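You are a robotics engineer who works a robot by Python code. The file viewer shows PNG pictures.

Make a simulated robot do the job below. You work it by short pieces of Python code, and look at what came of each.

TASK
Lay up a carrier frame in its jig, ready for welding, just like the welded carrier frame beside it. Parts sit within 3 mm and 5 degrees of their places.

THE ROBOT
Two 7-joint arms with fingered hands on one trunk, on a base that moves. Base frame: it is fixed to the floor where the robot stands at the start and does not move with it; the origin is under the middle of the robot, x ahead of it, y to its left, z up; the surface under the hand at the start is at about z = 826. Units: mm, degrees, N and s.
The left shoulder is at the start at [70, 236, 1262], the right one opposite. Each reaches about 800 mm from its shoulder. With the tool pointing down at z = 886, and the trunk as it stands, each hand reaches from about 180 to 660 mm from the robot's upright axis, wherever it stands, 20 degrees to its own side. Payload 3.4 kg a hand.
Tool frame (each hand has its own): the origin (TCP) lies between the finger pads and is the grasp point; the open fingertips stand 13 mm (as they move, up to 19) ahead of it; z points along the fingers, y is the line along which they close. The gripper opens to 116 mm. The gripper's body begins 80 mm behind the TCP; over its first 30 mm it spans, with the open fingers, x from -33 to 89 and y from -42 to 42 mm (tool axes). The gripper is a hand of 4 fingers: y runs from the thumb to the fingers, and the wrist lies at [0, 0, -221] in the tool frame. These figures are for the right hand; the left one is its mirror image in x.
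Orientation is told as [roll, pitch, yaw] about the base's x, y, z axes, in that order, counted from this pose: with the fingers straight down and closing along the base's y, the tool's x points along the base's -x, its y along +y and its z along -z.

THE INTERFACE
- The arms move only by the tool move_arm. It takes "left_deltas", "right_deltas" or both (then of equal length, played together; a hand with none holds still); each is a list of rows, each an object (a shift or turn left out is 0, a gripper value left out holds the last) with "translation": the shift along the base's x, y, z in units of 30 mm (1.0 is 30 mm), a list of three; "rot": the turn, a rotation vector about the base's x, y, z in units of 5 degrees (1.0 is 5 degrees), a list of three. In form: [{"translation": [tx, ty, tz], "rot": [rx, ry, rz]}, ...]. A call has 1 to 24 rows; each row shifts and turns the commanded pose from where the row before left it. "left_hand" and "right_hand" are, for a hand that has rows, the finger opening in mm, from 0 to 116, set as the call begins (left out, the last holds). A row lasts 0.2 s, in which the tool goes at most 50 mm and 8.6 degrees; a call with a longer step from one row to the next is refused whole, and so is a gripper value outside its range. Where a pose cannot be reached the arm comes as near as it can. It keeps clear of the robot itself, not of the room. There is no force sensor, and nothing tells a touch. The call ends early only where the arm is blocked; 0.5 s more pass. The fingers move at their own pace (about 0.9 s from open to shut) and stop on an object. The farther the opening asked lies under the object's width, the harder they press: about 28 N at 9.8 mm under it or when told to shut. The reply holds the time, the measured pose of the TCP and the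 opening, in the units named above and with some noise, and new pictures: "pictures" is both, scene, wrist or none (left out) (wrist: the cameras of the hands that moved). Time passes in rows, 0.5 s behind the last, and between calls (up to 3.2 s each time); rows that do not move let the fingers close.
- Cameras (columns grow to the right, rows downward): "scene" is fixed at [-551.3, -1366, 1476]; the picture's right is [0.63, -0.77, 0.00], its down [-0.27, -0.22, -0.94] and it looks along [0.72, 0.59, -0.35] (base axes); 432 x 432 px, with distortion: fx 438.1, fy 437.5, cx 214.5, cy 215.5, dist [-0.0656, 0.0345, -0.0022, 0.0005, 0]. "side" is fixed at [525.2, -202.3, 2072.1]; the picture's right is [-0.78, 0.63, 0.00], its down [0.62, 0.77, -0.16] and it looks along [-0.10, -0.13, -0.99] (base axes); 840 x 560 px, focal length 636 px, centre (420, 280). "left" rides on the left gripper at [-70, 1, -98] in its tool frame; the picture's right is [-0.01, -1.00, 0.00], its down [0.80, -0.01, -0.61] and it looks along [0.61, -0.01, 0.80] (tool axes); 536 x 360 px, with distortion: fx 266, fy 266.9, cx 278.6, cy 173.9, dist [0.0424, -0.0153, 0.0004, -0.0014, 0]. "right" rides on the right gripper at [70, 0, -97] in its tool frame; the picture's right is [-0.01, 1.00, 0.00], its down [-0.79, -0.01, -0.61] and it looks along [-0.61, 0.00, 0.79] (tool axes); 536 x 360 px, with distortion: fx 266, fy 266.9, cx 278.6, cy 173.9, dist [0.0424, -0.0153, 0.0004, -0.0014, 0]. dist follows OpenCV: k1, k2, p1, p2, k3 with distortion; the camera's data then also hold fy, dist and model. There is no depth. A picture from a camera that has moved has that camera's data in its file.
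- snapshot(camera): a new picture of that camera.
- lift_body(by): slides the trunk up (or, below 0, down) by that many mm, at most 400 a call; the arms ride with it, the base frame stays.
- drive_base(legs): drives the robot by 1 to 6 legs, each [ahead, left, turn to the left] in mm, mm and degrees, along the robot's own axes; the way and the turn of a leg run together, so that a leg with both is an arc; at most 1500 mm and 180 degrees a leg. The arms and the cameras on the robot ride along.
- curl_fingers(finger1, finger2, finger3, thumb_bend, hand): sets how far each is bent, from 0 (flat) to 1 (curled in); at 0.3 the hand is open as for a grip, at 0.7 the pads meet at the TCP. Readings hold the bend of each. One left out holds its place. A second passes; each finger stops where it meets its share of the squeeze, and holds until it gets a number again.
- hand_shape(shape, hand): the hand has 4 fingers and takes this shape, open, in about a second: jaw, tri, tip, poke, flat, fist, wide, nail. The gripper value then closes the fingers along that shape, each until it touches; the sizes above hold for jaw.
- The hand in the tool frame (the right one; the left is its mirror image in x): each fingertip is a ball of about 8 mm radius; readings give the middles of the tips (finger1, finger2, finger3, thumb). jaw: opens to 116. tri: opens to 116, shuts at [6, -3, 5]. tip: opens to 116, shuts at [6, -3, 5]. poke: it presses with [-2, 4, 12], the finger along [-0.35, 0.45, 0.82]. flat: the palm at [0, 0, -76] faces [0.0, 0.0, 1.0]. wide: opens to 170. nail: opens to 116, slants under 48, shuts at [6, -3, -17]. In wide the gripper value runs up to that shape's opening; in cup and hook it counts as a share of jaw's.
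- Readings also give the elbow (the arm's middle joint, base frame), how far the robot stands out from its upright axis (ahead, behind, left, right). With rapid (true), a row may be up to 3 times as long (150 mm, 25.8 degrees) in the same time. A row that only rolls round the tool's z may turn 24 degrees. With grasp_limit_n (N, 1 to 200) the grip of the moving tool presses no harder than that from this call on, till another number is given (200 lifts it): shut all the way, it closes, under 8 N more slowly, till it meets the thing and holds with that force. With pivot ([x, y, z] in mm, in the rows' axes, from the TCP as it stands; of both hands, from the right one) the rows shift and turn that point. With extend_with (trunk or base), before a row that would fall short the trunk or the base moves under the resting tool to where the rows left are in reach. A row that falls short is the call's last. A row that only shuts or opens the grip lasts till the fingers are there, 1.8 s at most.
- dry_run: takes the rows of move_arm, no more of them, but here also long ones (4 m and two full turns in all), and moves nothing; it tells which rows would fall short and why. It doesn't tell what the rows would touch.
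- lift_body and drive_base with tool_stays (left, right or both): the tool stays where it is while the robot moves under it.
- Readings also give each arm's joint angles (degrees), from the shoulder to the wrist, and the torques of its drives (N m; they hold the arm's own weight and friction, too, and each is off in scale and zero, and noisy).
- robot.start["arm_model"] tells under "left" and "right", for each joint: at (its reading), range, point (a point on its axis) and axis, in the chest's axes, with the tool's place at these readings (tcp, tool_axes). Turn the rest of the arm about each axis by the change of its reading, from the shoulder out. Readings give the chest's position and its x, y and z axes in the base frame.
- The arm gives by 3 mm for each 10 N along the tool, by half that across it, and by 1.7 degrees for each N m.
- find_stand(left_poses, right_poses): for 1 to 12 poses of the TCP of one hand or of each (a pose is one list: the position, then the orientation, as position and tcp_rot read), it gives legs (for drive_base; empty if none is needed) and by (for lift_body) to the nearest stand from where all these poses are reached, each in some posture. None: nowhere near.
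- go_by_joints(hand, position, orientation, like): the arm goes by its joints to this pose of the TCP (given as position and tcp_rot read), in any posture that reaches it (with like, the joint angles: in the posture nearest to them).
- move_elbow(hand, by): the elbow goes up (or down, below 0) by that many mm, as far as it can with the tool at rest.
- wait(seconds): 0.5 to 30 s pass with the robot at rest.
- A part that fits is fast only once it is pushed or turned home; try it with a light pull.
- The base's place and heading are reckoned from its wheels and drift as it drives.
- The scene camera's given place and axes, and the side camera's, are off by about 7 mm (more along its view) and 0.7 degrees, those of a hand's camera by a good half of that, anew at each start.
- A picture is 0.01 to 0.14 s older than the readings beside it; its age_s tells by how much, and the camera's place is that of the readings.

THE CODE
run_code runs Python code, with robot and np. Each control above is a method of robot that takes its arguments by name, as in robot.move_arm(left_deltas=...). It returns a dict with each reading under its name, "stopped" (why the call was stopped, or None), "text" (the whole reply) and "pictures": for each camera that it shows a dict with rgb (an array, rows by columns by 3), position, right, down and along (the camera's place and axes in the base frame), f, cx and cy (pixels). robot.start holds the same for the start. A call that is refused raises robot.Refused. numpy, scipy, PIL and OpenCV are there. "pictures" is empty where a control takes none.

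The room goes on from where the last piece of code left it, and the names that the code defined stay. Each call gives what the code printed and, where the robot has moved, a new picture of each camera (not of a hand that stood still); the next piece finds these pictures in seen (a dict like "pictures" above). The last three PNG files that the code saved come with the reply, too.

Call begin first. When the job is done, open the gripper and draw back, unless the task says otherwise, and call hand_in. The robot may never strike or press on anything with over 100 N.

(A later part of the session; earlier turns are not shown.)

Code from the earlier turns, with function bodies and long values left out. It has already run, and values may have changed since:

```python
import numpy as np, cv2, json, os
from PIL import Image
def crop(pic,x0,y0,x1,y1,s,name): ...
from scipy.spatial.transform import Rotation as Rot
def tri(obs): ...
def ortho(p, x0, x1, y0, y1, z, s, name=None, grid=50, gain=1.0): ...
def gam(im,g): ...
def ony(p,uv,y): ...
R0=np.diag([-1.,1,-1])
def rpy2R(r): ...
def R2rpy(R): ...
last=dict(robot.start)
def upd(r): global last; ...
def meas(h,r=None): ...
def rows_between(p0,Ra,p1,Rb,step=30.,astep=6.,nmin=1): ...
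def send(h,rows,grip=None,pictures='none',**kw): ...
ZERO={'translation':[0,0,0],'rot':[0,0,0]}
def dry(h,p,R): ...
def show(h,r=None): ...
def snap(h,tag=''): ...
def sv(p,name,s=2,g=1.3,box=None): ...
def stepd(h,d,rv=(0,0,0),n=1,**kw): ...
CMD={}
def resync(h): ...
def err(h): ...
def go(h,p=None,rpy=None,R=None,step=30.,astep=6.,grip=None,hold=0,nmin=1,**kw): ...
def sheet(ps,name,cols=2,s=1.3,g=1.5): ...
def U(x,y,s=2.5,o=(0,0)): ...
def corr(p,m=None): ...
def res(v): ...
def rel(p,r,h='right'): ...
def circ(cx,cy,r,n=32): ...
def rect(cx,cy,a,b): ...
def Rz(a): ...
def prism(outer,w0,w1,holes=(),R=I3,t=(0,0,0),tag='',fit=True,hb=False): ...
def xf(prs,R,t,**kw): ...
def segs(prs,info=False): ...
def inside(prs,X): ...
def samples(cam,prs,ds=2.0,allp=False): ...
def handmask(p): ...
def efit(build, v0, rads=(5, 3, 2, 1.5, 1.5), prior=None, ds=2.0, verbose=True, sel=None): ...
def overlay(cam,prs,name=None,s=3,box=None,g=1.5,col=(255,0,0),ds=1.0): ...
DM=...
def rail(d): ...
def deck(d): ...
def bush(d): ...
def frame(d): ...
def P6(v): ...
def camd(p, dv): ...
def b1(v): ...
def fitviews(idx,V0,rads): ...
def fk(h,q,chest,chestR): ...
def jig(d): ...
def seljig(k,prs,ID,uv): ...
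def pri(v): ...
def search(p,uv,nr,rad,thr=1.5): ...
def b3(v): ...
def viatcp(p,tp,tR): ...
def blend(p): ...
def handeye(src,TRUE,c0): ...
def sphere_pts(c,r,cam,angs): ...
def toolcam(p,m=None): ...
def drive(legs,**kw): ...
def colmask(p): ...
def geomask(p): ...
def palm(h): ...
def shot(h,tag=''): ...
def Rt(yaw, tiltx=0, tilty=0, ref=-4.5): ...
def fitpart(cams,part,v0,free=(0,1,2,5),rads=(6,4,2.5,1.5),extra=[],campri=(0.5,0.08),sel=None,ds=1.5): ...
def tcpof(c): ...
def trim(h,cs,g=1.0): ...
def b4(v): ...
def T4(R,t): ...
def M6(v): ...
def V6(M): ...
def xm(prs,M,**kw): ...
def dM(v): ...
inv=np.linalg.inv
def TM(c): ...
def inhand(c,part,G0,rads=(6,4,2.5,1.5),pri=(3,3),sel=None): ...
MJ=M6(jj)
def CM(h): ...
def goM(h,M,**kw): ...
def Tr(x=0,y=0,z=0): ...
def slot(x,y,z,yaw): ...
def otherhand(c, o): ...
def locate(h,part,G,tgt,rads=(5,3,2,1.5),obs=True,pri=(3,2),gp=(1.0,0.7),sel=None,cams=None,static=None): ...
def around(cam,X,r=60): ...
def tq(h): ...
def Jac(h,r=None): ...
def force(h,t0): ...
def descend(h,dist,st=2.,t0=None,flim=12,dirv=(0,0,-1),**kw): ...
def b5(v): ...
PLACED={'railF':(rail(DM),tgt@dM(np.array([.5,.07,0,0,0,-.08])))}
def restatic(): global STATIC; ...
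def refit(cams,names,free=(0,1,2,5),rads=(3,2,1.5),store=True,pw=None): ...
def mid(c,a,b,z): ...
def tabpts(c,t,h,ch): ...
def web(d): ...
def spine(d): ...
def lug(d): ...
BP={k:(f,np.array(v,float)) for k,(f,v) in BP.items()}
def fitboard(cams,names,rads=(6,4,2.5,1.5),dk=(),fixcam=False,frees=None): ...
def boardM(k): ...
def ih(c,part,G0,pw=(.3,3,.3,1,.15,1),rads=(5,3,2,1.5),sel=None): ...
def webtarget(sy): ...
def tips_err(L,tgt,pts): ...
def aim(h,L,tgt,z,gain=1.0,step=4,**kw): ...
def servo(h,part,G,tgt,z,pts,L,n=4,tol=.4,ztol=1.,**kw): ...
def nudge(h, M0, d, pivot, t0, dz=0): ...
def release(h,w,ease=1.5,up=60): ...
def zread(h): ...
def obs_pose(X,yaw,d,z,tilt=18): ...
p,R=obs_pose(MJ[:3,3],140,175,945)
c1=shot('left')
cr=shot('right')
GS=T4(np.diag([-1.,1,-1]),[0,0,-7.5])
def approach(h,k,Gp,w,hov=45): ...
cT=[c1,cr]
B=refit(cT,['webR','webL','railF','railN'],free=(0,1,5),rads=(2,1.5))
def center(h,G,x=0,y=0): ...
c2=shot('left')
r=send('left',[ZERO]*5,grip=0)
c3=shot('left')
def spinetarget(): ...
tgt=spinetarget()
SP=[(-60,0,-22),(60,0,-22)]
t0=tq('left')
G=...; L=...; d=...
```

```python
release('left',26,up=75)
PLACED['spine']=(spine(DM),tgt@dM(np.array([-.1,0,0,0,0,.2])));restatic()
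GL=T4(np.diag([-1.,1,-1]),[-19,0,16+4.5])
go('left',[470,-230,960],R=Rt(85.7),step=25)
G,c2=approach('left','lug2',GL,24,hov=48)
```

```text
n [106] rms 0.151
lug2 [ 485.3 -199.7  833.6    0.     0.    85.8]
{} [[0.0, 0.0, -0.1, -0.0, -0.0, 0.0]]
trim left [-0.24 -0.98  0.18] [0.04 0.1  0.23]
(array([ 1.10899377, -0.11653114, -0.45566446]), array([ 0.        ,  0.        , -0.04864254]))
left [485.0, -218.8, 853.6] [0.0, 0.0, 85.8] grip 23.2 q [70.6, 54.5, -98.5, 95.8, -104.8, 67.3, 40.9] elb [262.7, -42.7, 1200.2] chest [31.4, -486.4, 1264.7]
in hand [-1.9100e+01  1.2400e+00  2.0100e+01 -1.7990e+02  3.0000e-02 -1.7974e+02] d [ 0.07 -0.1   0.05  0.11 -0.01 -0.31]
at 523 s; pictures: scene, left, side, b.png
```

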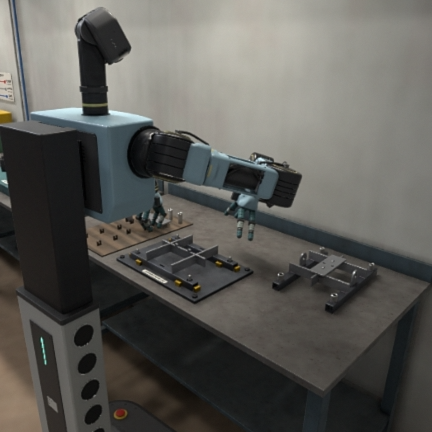

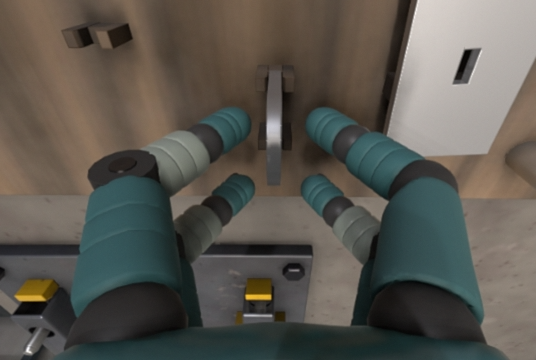

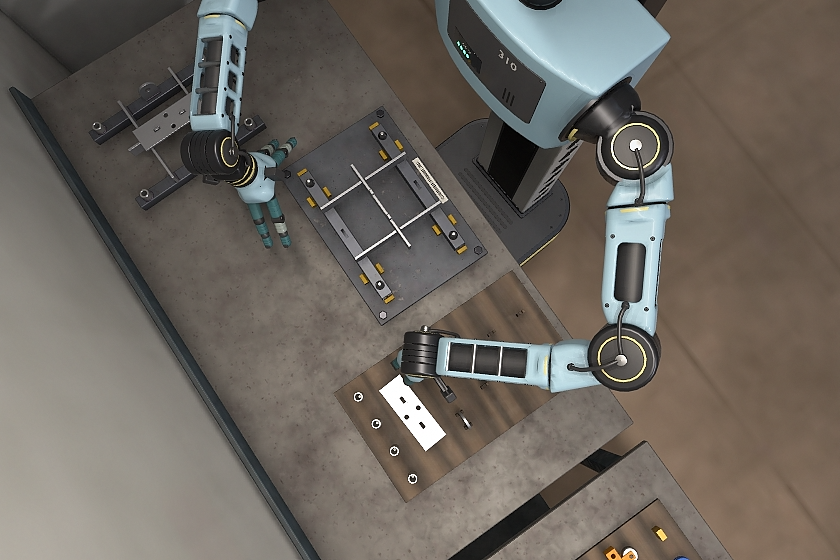

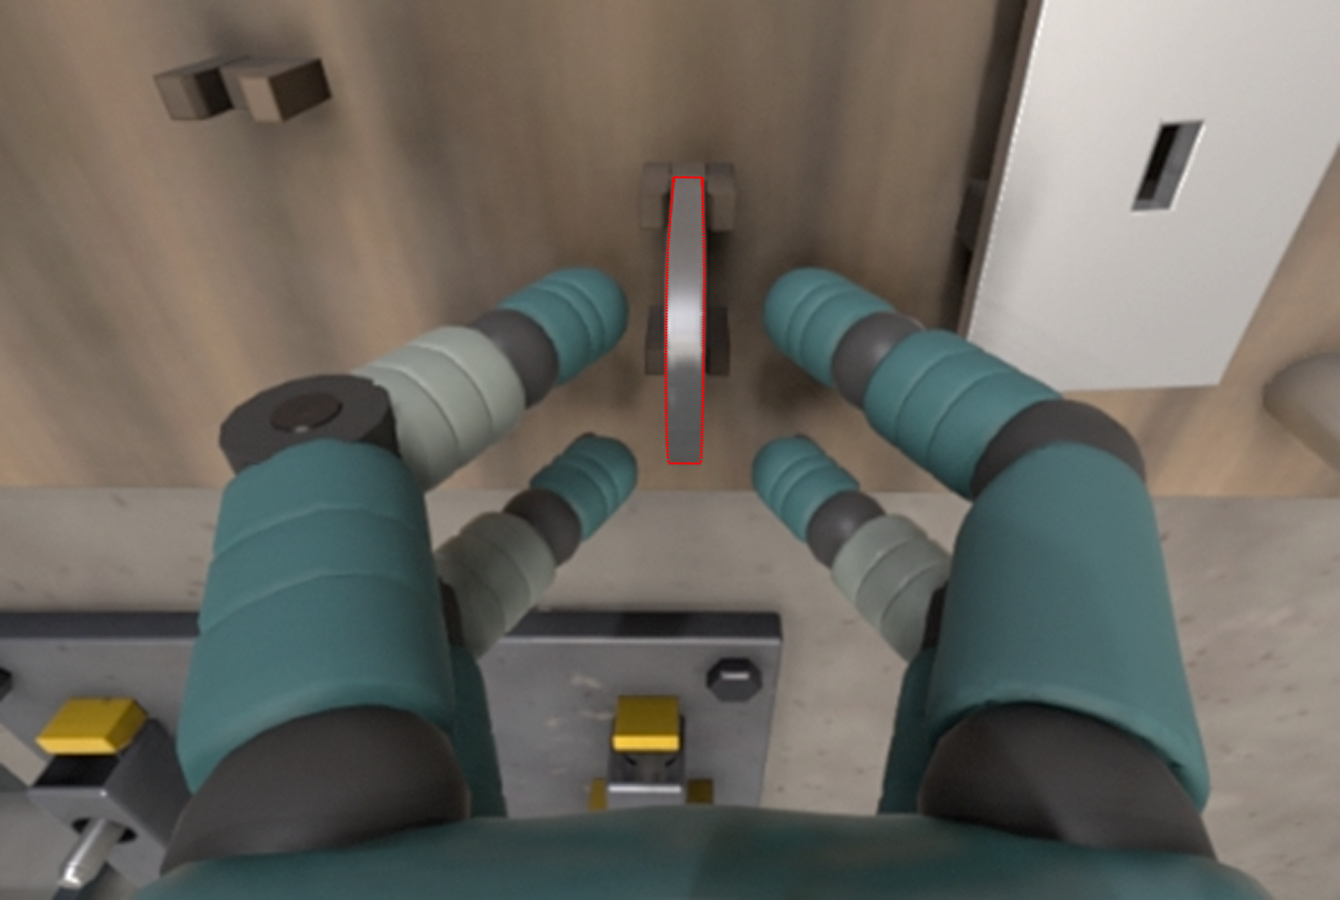

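```python
center('left',G,x=-19);c2=shot('left');G=ih(c2,lug(DM),inv(TM(c2))@boardM('lug2'),pw=(.3,3,.3,1,.2,1));t0=tq('left')
r=send('left',[ZERO]*5,grip=0);print(r['left_grip_width'],r['left_fingertips'],force('left',t0).round(1))
descend('left',20,5,t0,dirv=(0,0,1),flim=9)
c3=shot('left');G=ih(c3,lug(DM),G,pw=(.4,3,.4,3,1,3))
overlay(toolcam(c3['raw']),xm(lug(DM),G),'b.png',6,(200,40,360,210),g=1.2);None
```

```text
in hand [-1.8940e+01  0.0000e+00  1.9360e+01 -1.7983e+02  3.0000e-02 -1.7979e+02] d [ 0.01 -0.75  0.12  0.21 -0.04 -0.22]
0.1 [[-19.3, 9.0, 4.1], [19.4, 4.9, 4.2], [18.2, -5.4, 4.3], [-19.3, -5.2, 3.7]] [ 1.9 -0.2 -0.6]
  5.0 F [ 1.6 -0.2 -0.8] e [ 1.2 -0.3 -1.4]
  10.0 F [ 0.2 -0.2 -2.1] e [ 0.3  0.  -1.3]
  15.0 F [ 0.2 -0.2 -1.3] e [ 1.9  0.1 -1.4]
  20.0 F [ 0.5 -0.2 -1.2] e [ 0.8  0.  -2.7]
in hand [-1.8840e+01  9.6000e-01  1.9310e+01 -1.7925e+02  1.1000e-01 -1.7988e+02] d [-0.09  0.96  0.05  0.58 -0.08  0.09]
at 529 s; pictures: scene, left, side, b.png
```

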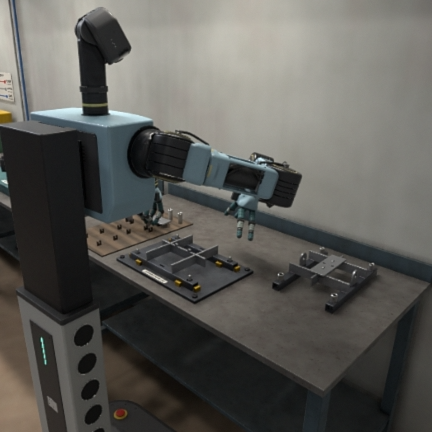

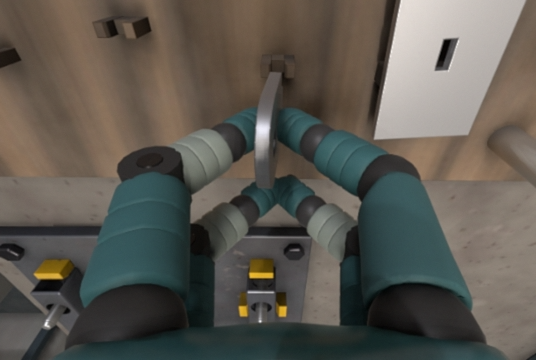

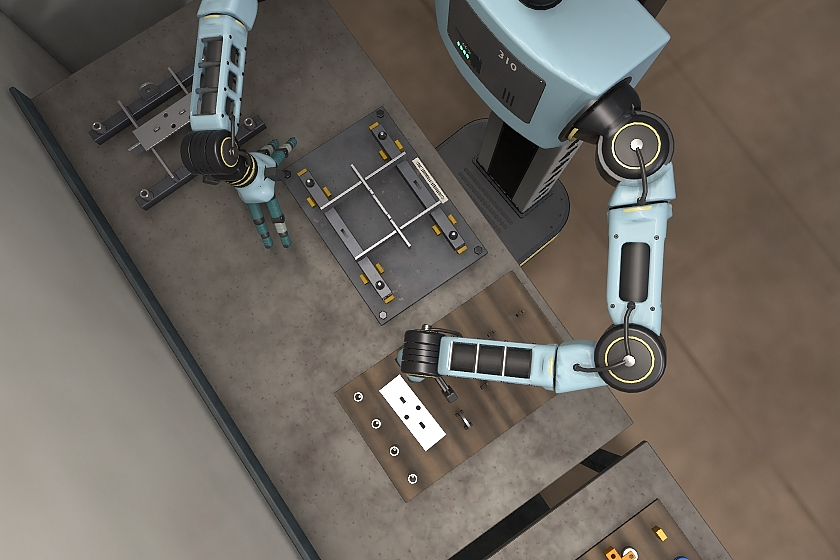

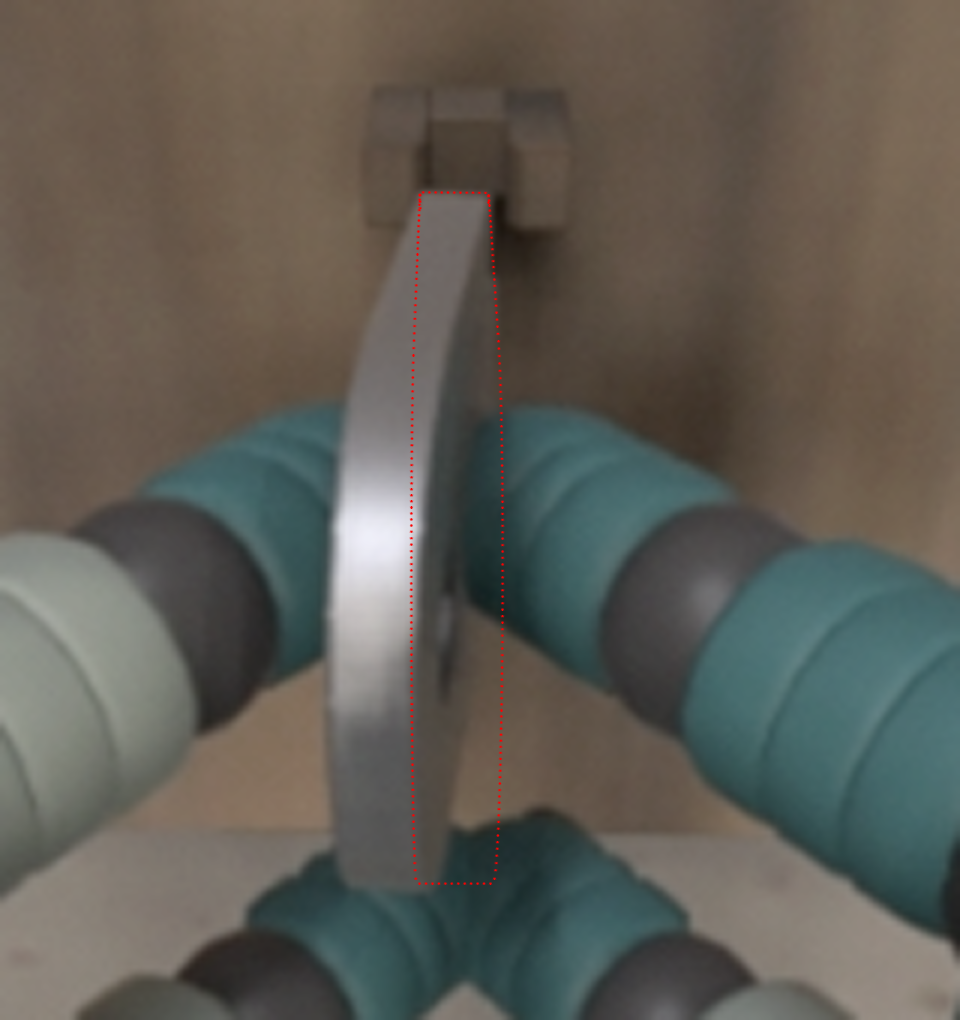

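```python
def score(cam,prs):
    J,T,uv,nr,ID=samples(cam,prs,1.0)
    if len(J)==0: return 0
    tg,w=search(cam,uv,nr,1.5);r=np.linalg.norm(tg-uv,axis=1);return float((w*np.exp(-(r/.6)**2)).sum()/np.sqrt(len(J)))
def ihm(c,part,G0,piv,rolls=(-9,-6,-3,0,3,6,9),**kw):
    best=None;tc=toolcam(c['raw'])
    import io,contextlib
    for a in rolls:
        Gs=G0@Tr(*piv)@dM(np.array([0,0,0,a,0,0.]))@Tr(*-np.array(piv))
        with contextlib.redirect_stdout(io.StringIO()): Gk=ih(c,part,Gs,**kw)
        s=score(tc,xm(part,Gk))
        if best is None or s>best[0]: best=(s,Gk)
    print('in hand',V6(inv(T4(np.diag([-1.,1,-1]),[0,0,0]))@best[1]).round(2),'score %.1f'%best[0]);return best[1]
G=ihm(c3,lug(DM),G,(0,0,10),pw=(.4,3,.4,3,1,3))
upd(robot.wait(seconds=3));c3=shot('left');G=ihm(c3,lug(DM),G,(0,0,16),rolls=(-3,0,3),pw=(.4,3,.4,3,1,3));print(last['left_fingertips'])
upd(robot.wait(seconds=3));c3=shot('left');G=ihm(c3,lug(DM),G,(0,0,16),rolls=(-3,0,3),pw=(.4,3,.4,3,1,3));print(last['left_fingertips'])
overlay(toolcam(c3['raw']),xm(lug(DM),G),'b.png',6,(200,40,360,210),g=1.2);None
```

```text
in hand [ 18.85   0.73 -19.22  -5.73  -0.14   0.05] score 7.2
in hand [ 18.86   0.69 -19.11  -5.66   0.03   0.08] score 7.5
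[[-18.8, 9.0, 5.0], [19.4, 4.9, 4.2], [18.2, -5.4, 4.3], [-19.3, -5.2, 3.7]]
in hand [ 18.88   0.62 -19.02  -5.51  -0.04   0.08] score 7.1
[[-19.3, 8.9, 3.5], [19.4, 4.9, 4.2], [18.2, -5.4, 4.3], [-19.3, -5.2, 3.7]]
at 536 s; pictures: scene, side, b.png
```

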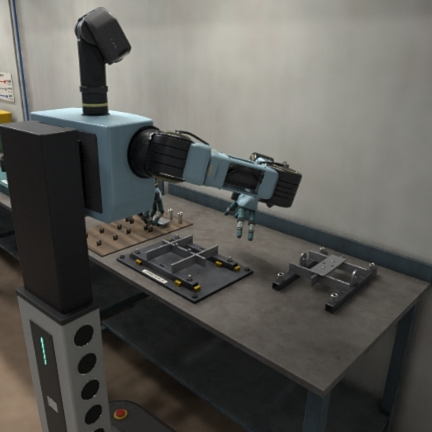

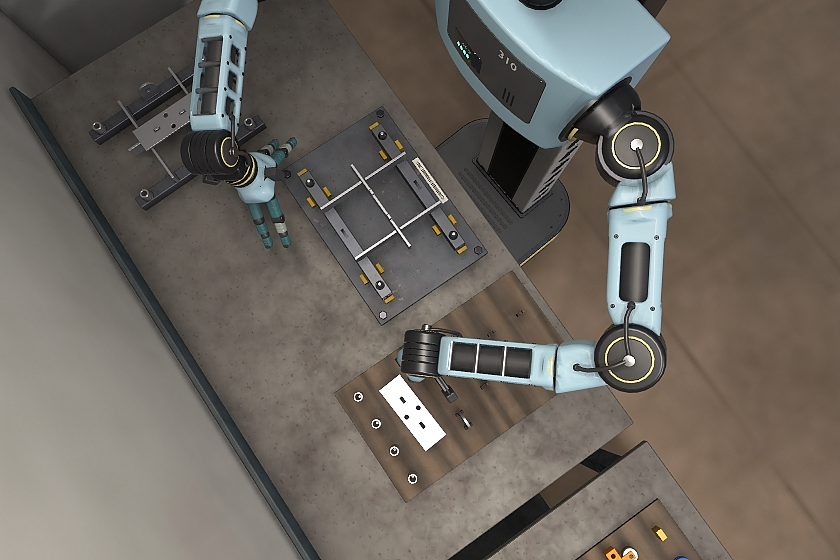

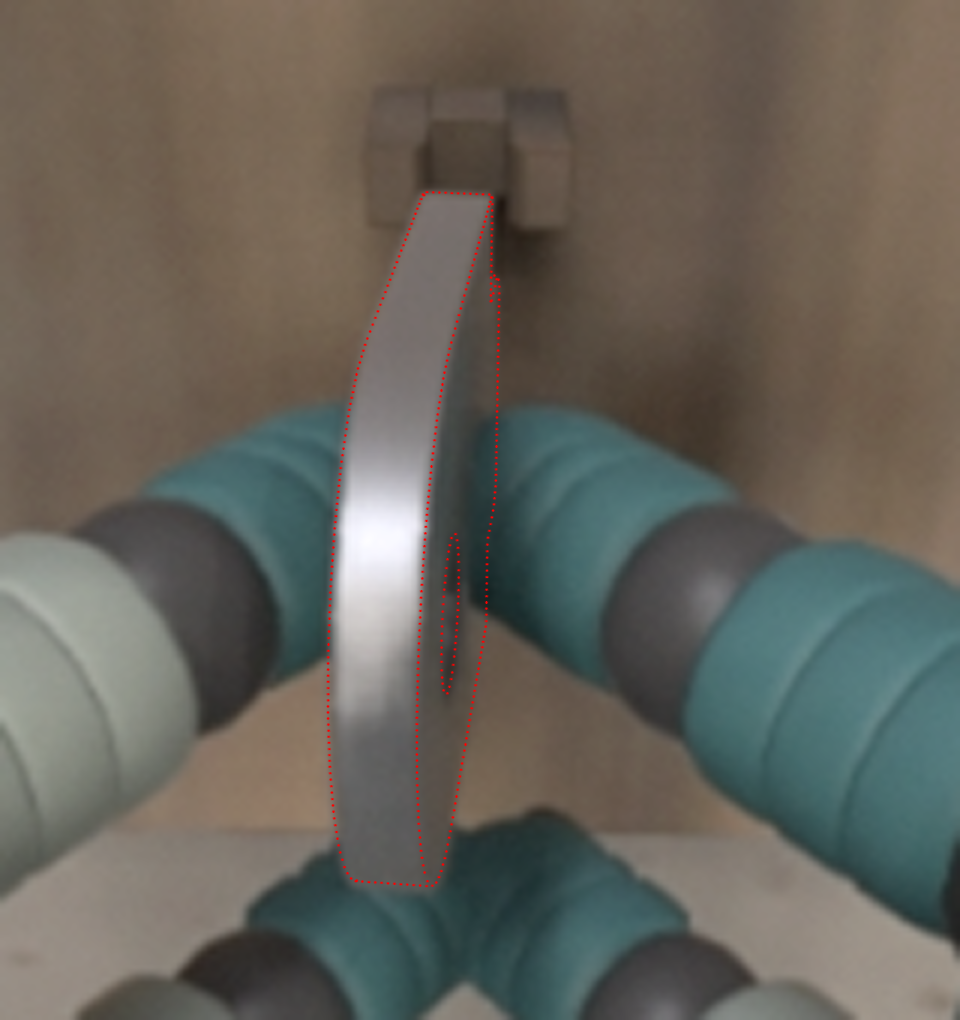

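```python
del BP['lug2']
def lugtarget(k):
    M=PLACED[k][1];return M@Tr(z=25)
tgt=lugtarget('railF')
go('left',CMD['left'][0]+[0,0,85],step=15)
goM('left',Tr(z=85)@tgt@inv(G),step=22);show('left')
c3=shot('left');G=ihm(c3,lug(DM),G,(0,0,16),rolls=(-3,0,3),pw=(.4,3,.4,3,1,3))
print(np.linalg.norm(CMD['left'][0]-CMD['right'][0]),CMD['left'][0],CMD['right'][0])
sc_=robot.snapshot(camera='side')['pictures']['side'];crop(sc_,160,80,440,320,4,'a.png')
```

```text
left [451.3, -523.4, 959.0] [5.5, 0.4, 85.5] grip 0.1 q [81.3, 8.7, -93.5, 84.2, -93.0, 85.5, 71.0] elb [369.4, -237.0, 1216.0] chest [31.8, -486.3, 1259.4]
in hand [ 18.89   0.97 -19.09  -2.73   0.52  -0.21] score 5.6
99.77590104356689 [ 449.85414512 -525.18114993  959.91856088] [ 496.06305525 -612.34423613  945.        ]
at 543 s; pictures: scene, left, side, a.png
```

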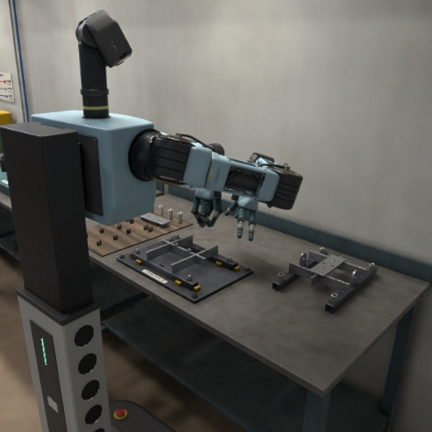

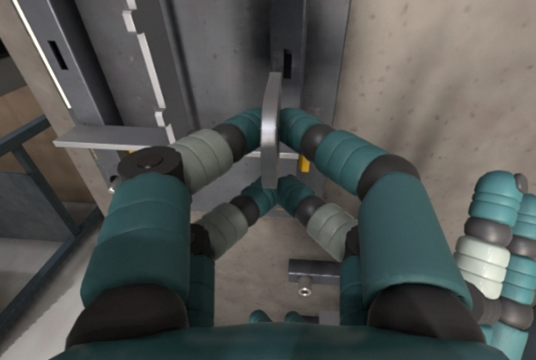

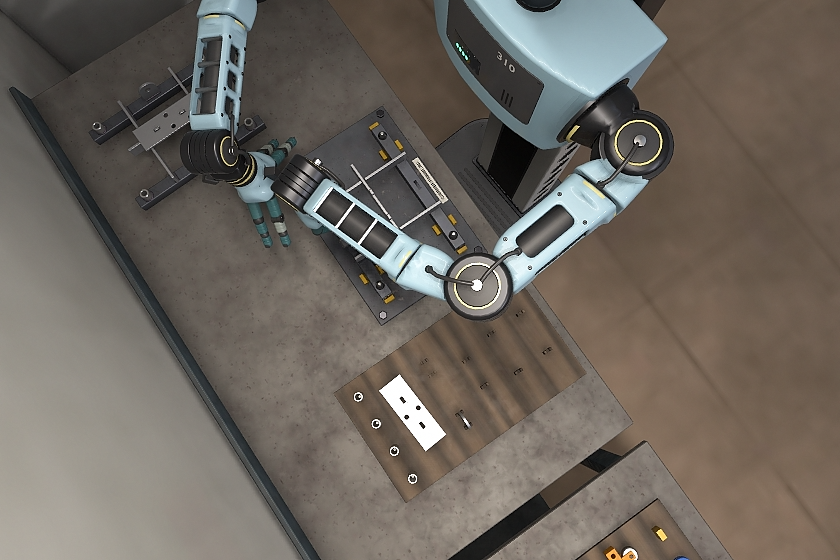

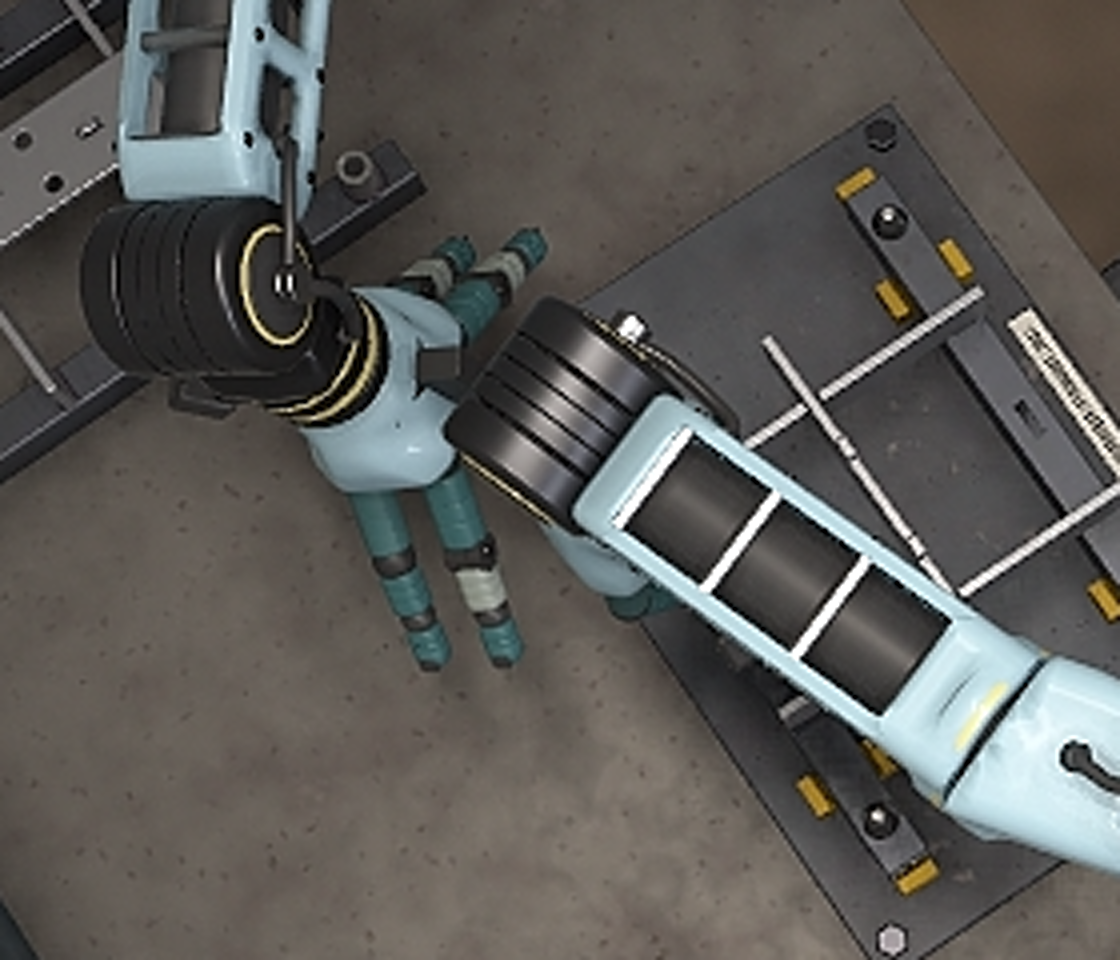

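```python
p,R=obs_pose(tgt[:3,3],137,125,925,tilt=15);print(p,dry('right',p,R)[:100])
go('right',p+[0,0,15],R=R,step=12);go('right',p)
goM('left',Tr(z=45)@tgt@inv(G),step=10)
c3=shot('left');G=ihm(c3,lug(DM),G,(0,0,16),rolls=(-3,0,3),pw=(.4,3,.4,3,1,3))
L=locate('left',lug(DM),G,tgt,rads=(4,3,2,1.5),gp=(1,2));G=L['G']
aim('left',L,tgt,18)
c3=shot('left');G=ihm(c3,lug(DM),G,(0,0,16),rolls=(-3,0,3),pw=(.4,3,.4,3,1,3))
L=locate('left',lug(DM),G,tgt,rads=(4,3,2,1.5),gp=(1,2));G=L['G']
overlay(*L['B'][0],'a.png',2.5,g=1.2);overlay(*L['B'][1],'b.png',7,around(L['B'][1][0],tgt[:3,3]+[0,0,20],70));None
```

```text
[ 540.34832085 -591.43425303  925.        ] every row is in reach
right fingertips at the last pose, as now bent (base frame): [[492.0, -674.0, 
in hand [ 18.94   0.75 -19.01  -2.61   0.68   0.32] score 5.9
n [1111, 2180] rms 0.253
part - target (jig axes) [ 0.34  3.05 46.45 -0.58  0.16  0.19] | dG [ 0.39 -0.05  1.49  0.12  0.18 -0.01] | cams [[-0.4, 2.0, 0.6, -0.1, -0.0, -0.1], [-0.9, 1.2, -2.3, -0.1, 0.2, -0.1]]
in hand [ 19.29   0.87 -17.54  -2.29   0.78   0.2 ] score 6.9
n [1067, 2008] rms 0.249
part - target (jig axes) [ 8.100e-01 -1.600e-01  1.831e+01  2.000e-01  9.000e-02  1.000e-02] | dG [ 0.   -0.01 -0.01  0.   -0.14  0.07] | cams [[-1.3, 1.3, 0.4, 0.0, -0.1, -0.2], [-0.9, 1.3, -2.1, -0.1, 0.2, -0.1]]
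at 552 s; pictures: scene, right, left, side, a.png, b.png
```

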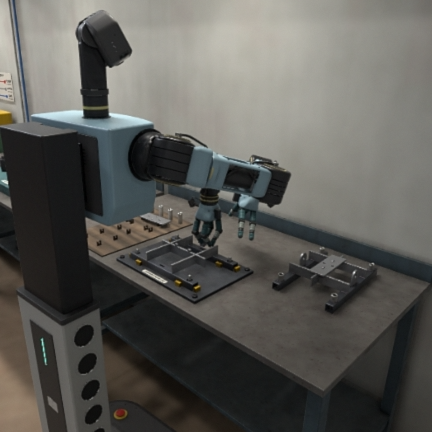

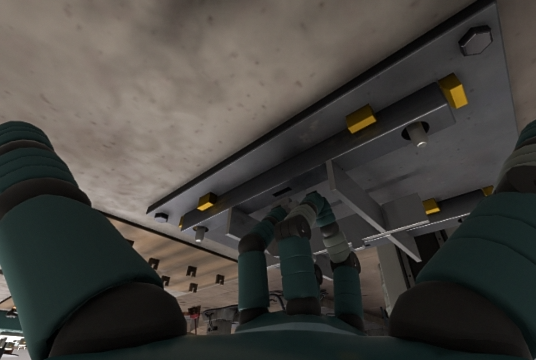

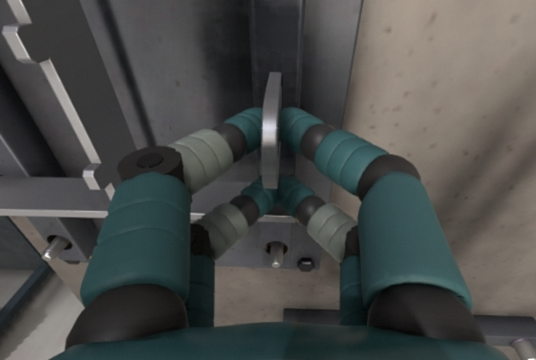

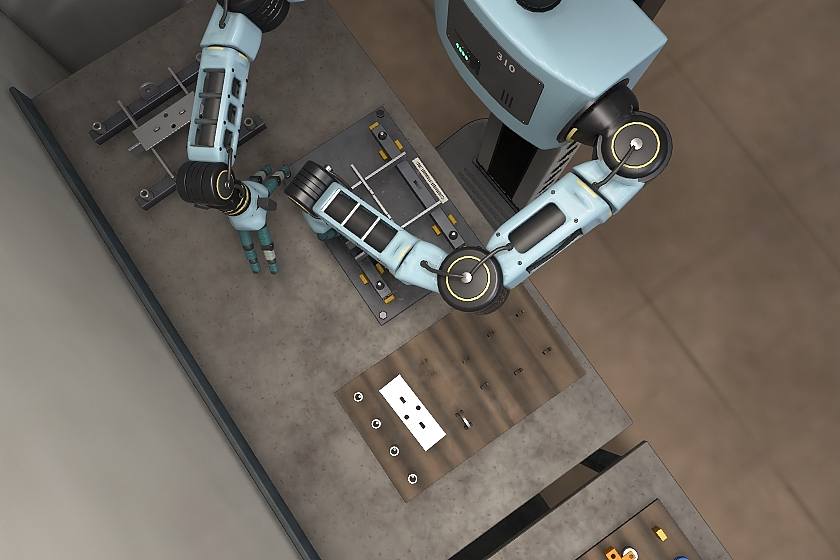

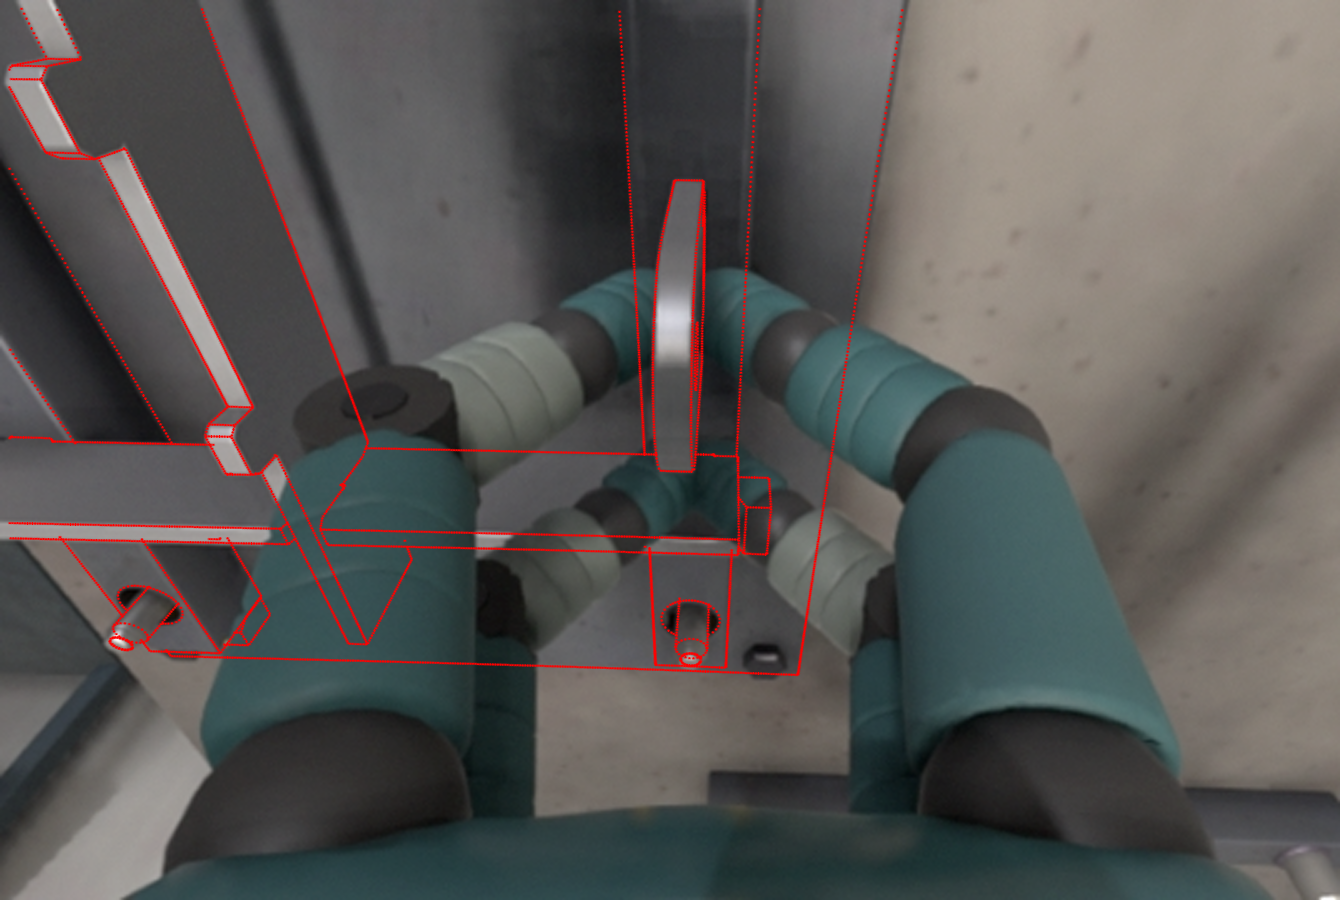

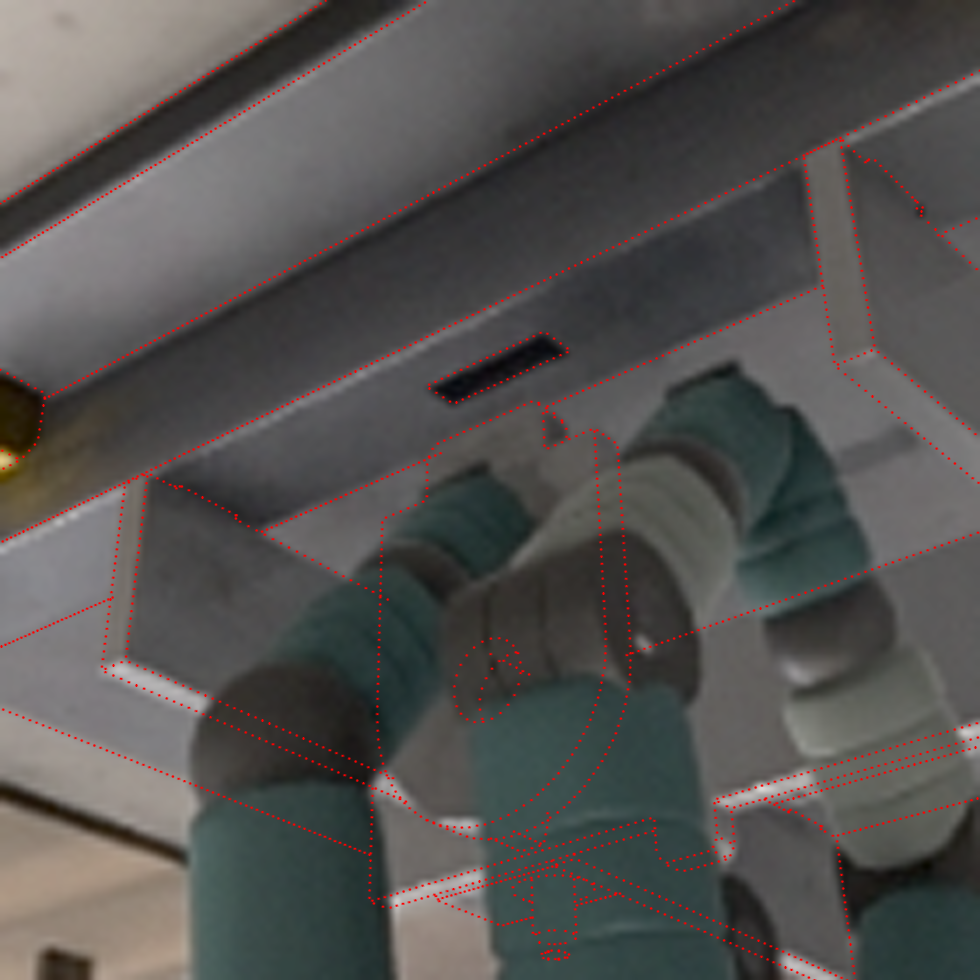

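```python
LP=[(-10,0,-8),(10,0,-8)]
L,G=servo('left',lug(DM),G,tgt,10.5,LP,L,n=4,tol=.4,gp=(.5,1.5))
aim('left',L,tgt,9.5,gain=.5);t0=tq('left')
d=descend('left',13,1,t0,flim=3.5)
L=locate('left',lug(DM),G,tgt,rads=(4,3,2,1.5),gp=(.5,2));G=L['G'];print(tips_err(L,tgt,LP))
bx=around(L['B'][1][0],tgt[:3,3]+[0,0,10],45)
Image.fromarray(np.hstack([overlay(*L['B'][1],None,8,bx,g=1.8),overlay(L['B'][1][0],None,None,8,bx,g=1.8)])).save('b.png');overlay(*L['B'][0],'a.png',5,(200,20,360,220),g=1.3);None
```

```text
n [1030, 1946] rms 0.256
part - target (jig axes) [-0.63 -0.37 10.52  0.1   0.16  0.08] | dG [ 0.06 -0.04  0.17 -0.01  0.03  0.01] | cams [[-0.7, 1.2, 0.3, -0.0, 0.1, -0.2], [-0.9, 1.3, -2.1, -0.1, 0.1, -0.1]]
   tips [[-0.63, -0.35, 10.5], [-0.66, -0.35, 10.54]]
n [1026, 1951] rms 0.256
part - target (jig axes) [-0.65 -0.31 10.57  0.1   0.13  0.12] | dG [ 0.02 -0.    0.06 -0.01 -0.03 -0.  ] | cams [[-0.9, 1.3, 0.3, -0.0, 0.0, -0.2], [-1.0, 1.3, -2.1, -0.1, 0.1, -0.1]]
   tips [[-0.65, -0.3, 10.55], [-0.69, -0.3, 10.58]]
n [1036, 1949] rms 0.254
part - target (jig axes) [-0.63 -0.31 10.61  0.09  0.16  0.1 ] | dG [ 0.02  0.    0.03  0.02  0.02 -0.  ] | cams [[-0.8, 1.2, 0.3, -0.0, 0.0, -0.2], [-0.9, 1.3, -2.0, -0.1, 0.1, -0.1]]
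   tips [[-0.64, -0.3, 10.59], [-0.67, -0.3, 10.63]]
n [1007, 1955] rms 0.251
part - target (jig axes) [ 0.89  0.31 11.   -0.02 -0.24  0.1 ] | dG [-0.07  0.1  -0.13 -0.02 -0.15  0.06] | cams [[-1.2, 0.7, 0.3, -0.0, -0.2, -0.2], [-0.9, 1.3, -2.0, -0.1, 0.1, -0.0]]
   tips [[0.94, 0.3, 11.0], [0.9, 0.3, 10.99]]
  1.0 F [0.3 0.4 0.1] e [0.9 2.3 0.2]
  2.0 F [0.8 0.1 0.4] e [ 0.1  1.3 -0.5]
  3.0 F [0.9 0.  0.2] e [0.5 1.  1. ]
  4.0 F [0.6 0.1 0.6] e [2.2 1.1 1.7]
  5.0 F [ 0.4 -0.   1. ] e [2.4 0.8 0.6]
  6.0 F [ 0.8 -0.1  0.8] e [1.4 0.5 1.3]
  7.0 F [0.4 0.3 1.2] e [1.2 1.4 1.5]
  8.0 F [ 0.4 -0.4  0.5] e [2.4 1.9 1. ]
  9.0 F [0.5 0.2 1.1] e [1.  2.5 0.9]
  10.0 F [0.6 0.6 2.3] e [1.  2.4 1.9]
  11.0 F [0.2 0.7 5.9] e [0.9 2.2 2.6]
  force limit
n [1000, 1861] rms 0.258
part - target (jig axes) [-0.55 -0.24 -0.45  0.03  0.04  0.29] | dG [-0.14  0.14  0.15  0.28 -0.11  0.06] | cams [[-1.0, 1.4, -0.4, -0.2, -0.1, -0.0], [-1.0, 1.3, -2.0, -0.1, 0.1, -0.1]]
[[-0.5, -0.23, -0.46], [-0.6, -0.23, -0.45]]
at 564 s; pictures: scene, left, side, b.png, a.png
```

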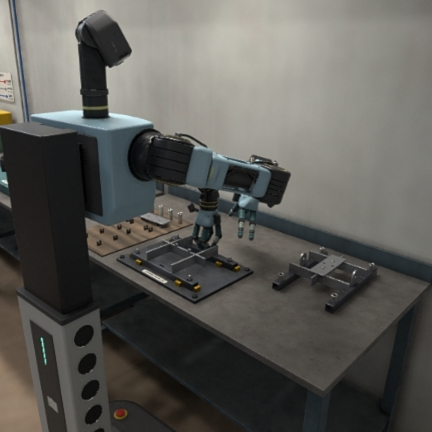

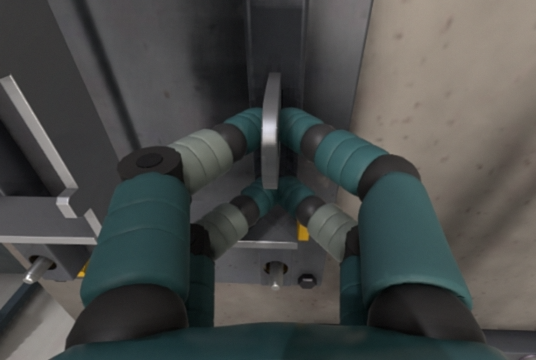

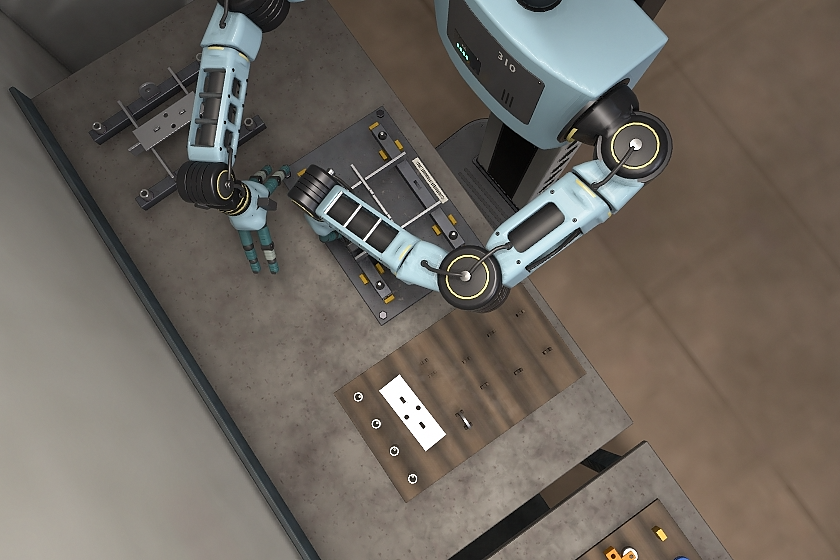

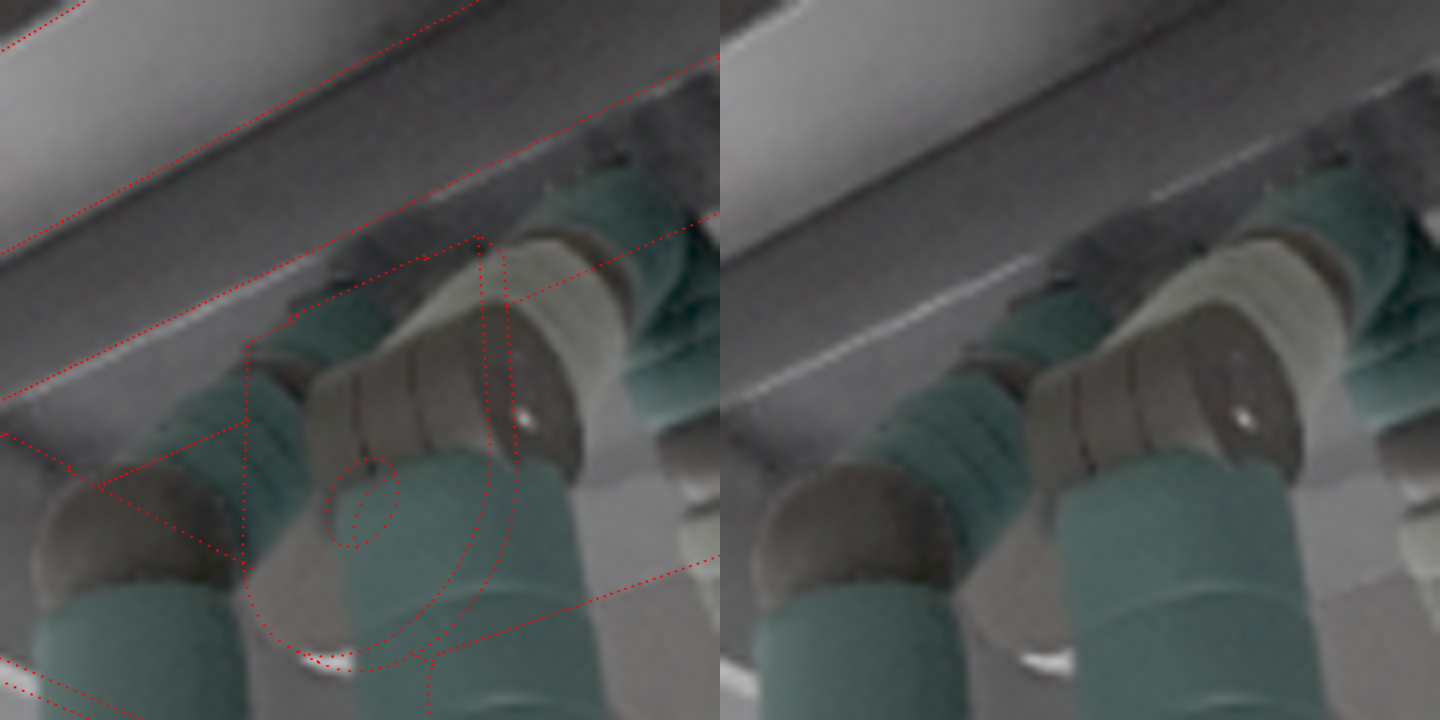

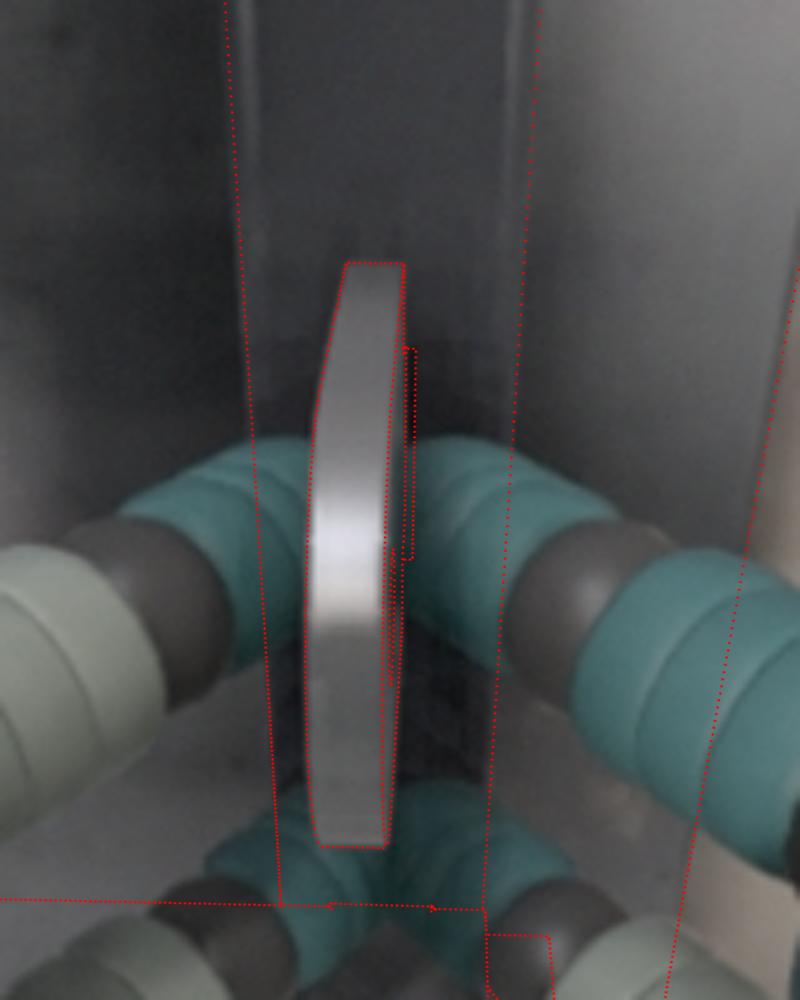

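```python
release('left',26,ease=1,up=85)
PLACED['lugF']=(lug(DM),tgt);restatic()
c1=shot('left');go('left',[480,-330,975],R=Rt(85.7),step=25)
cr=shot('right')
B=refit([c1,cr],['lugF'],free=(0,1,2,3,4,5),rads=(4,3,2,1.5))
overlay(*B[1],'a.png',7,around(B[1][0],tgt[:3,3]+[0,0,20],60),g=1.8)
go('left',[490,-110,960],step=25)
G,c2=approach('left','lug1',GL,24,hov=48)
```

```text
n [1536, 2668] rms 0.250
lugF [86.95  0.27 24.85  0.39  0.18 89.99]
cams [[-2.2, 1.5, 1.2, 0.0, -0.2, -0.1], [-1.3, 1.6, -2.0, -0.1, 0.1, -0.1]]
n [112] rms 0.181
lug1 [493.9 -80.5 833.6   0.    0.   85.8]
{} [[0.0, 0.0, -0.1, -0.0, -0.0, 0.0]]
trim left [ 1.67  1.19 -0.49] [-0.31 -0.04 -0.  ]
(array([ 0.40443763,  1.26244177, -0.18132367]), array([ 0.09240525, -0.10705728,  0.0024369 ]))
left [492.9, -98.2, 853.9] [-0.1, -0.1, 85.8] grip 23.0 q [71.1, 64.8, -98.6, 87.0, -97.6, 63.6, 20.2] elb [228.0, -14.9, 1216.2] chest [30.9, -484.6, 1264.3]
in hand [-1.8260e+01 -5.1000e-01  2.0320e+01 -1.7965e+02 -6.0000e-02 -1.7975e+02] d [ 0.19 -0.74 -0.08  0.2   0.03 -0.25]
at 580 s; pictures: scene, left, side, a.png, b.png
```

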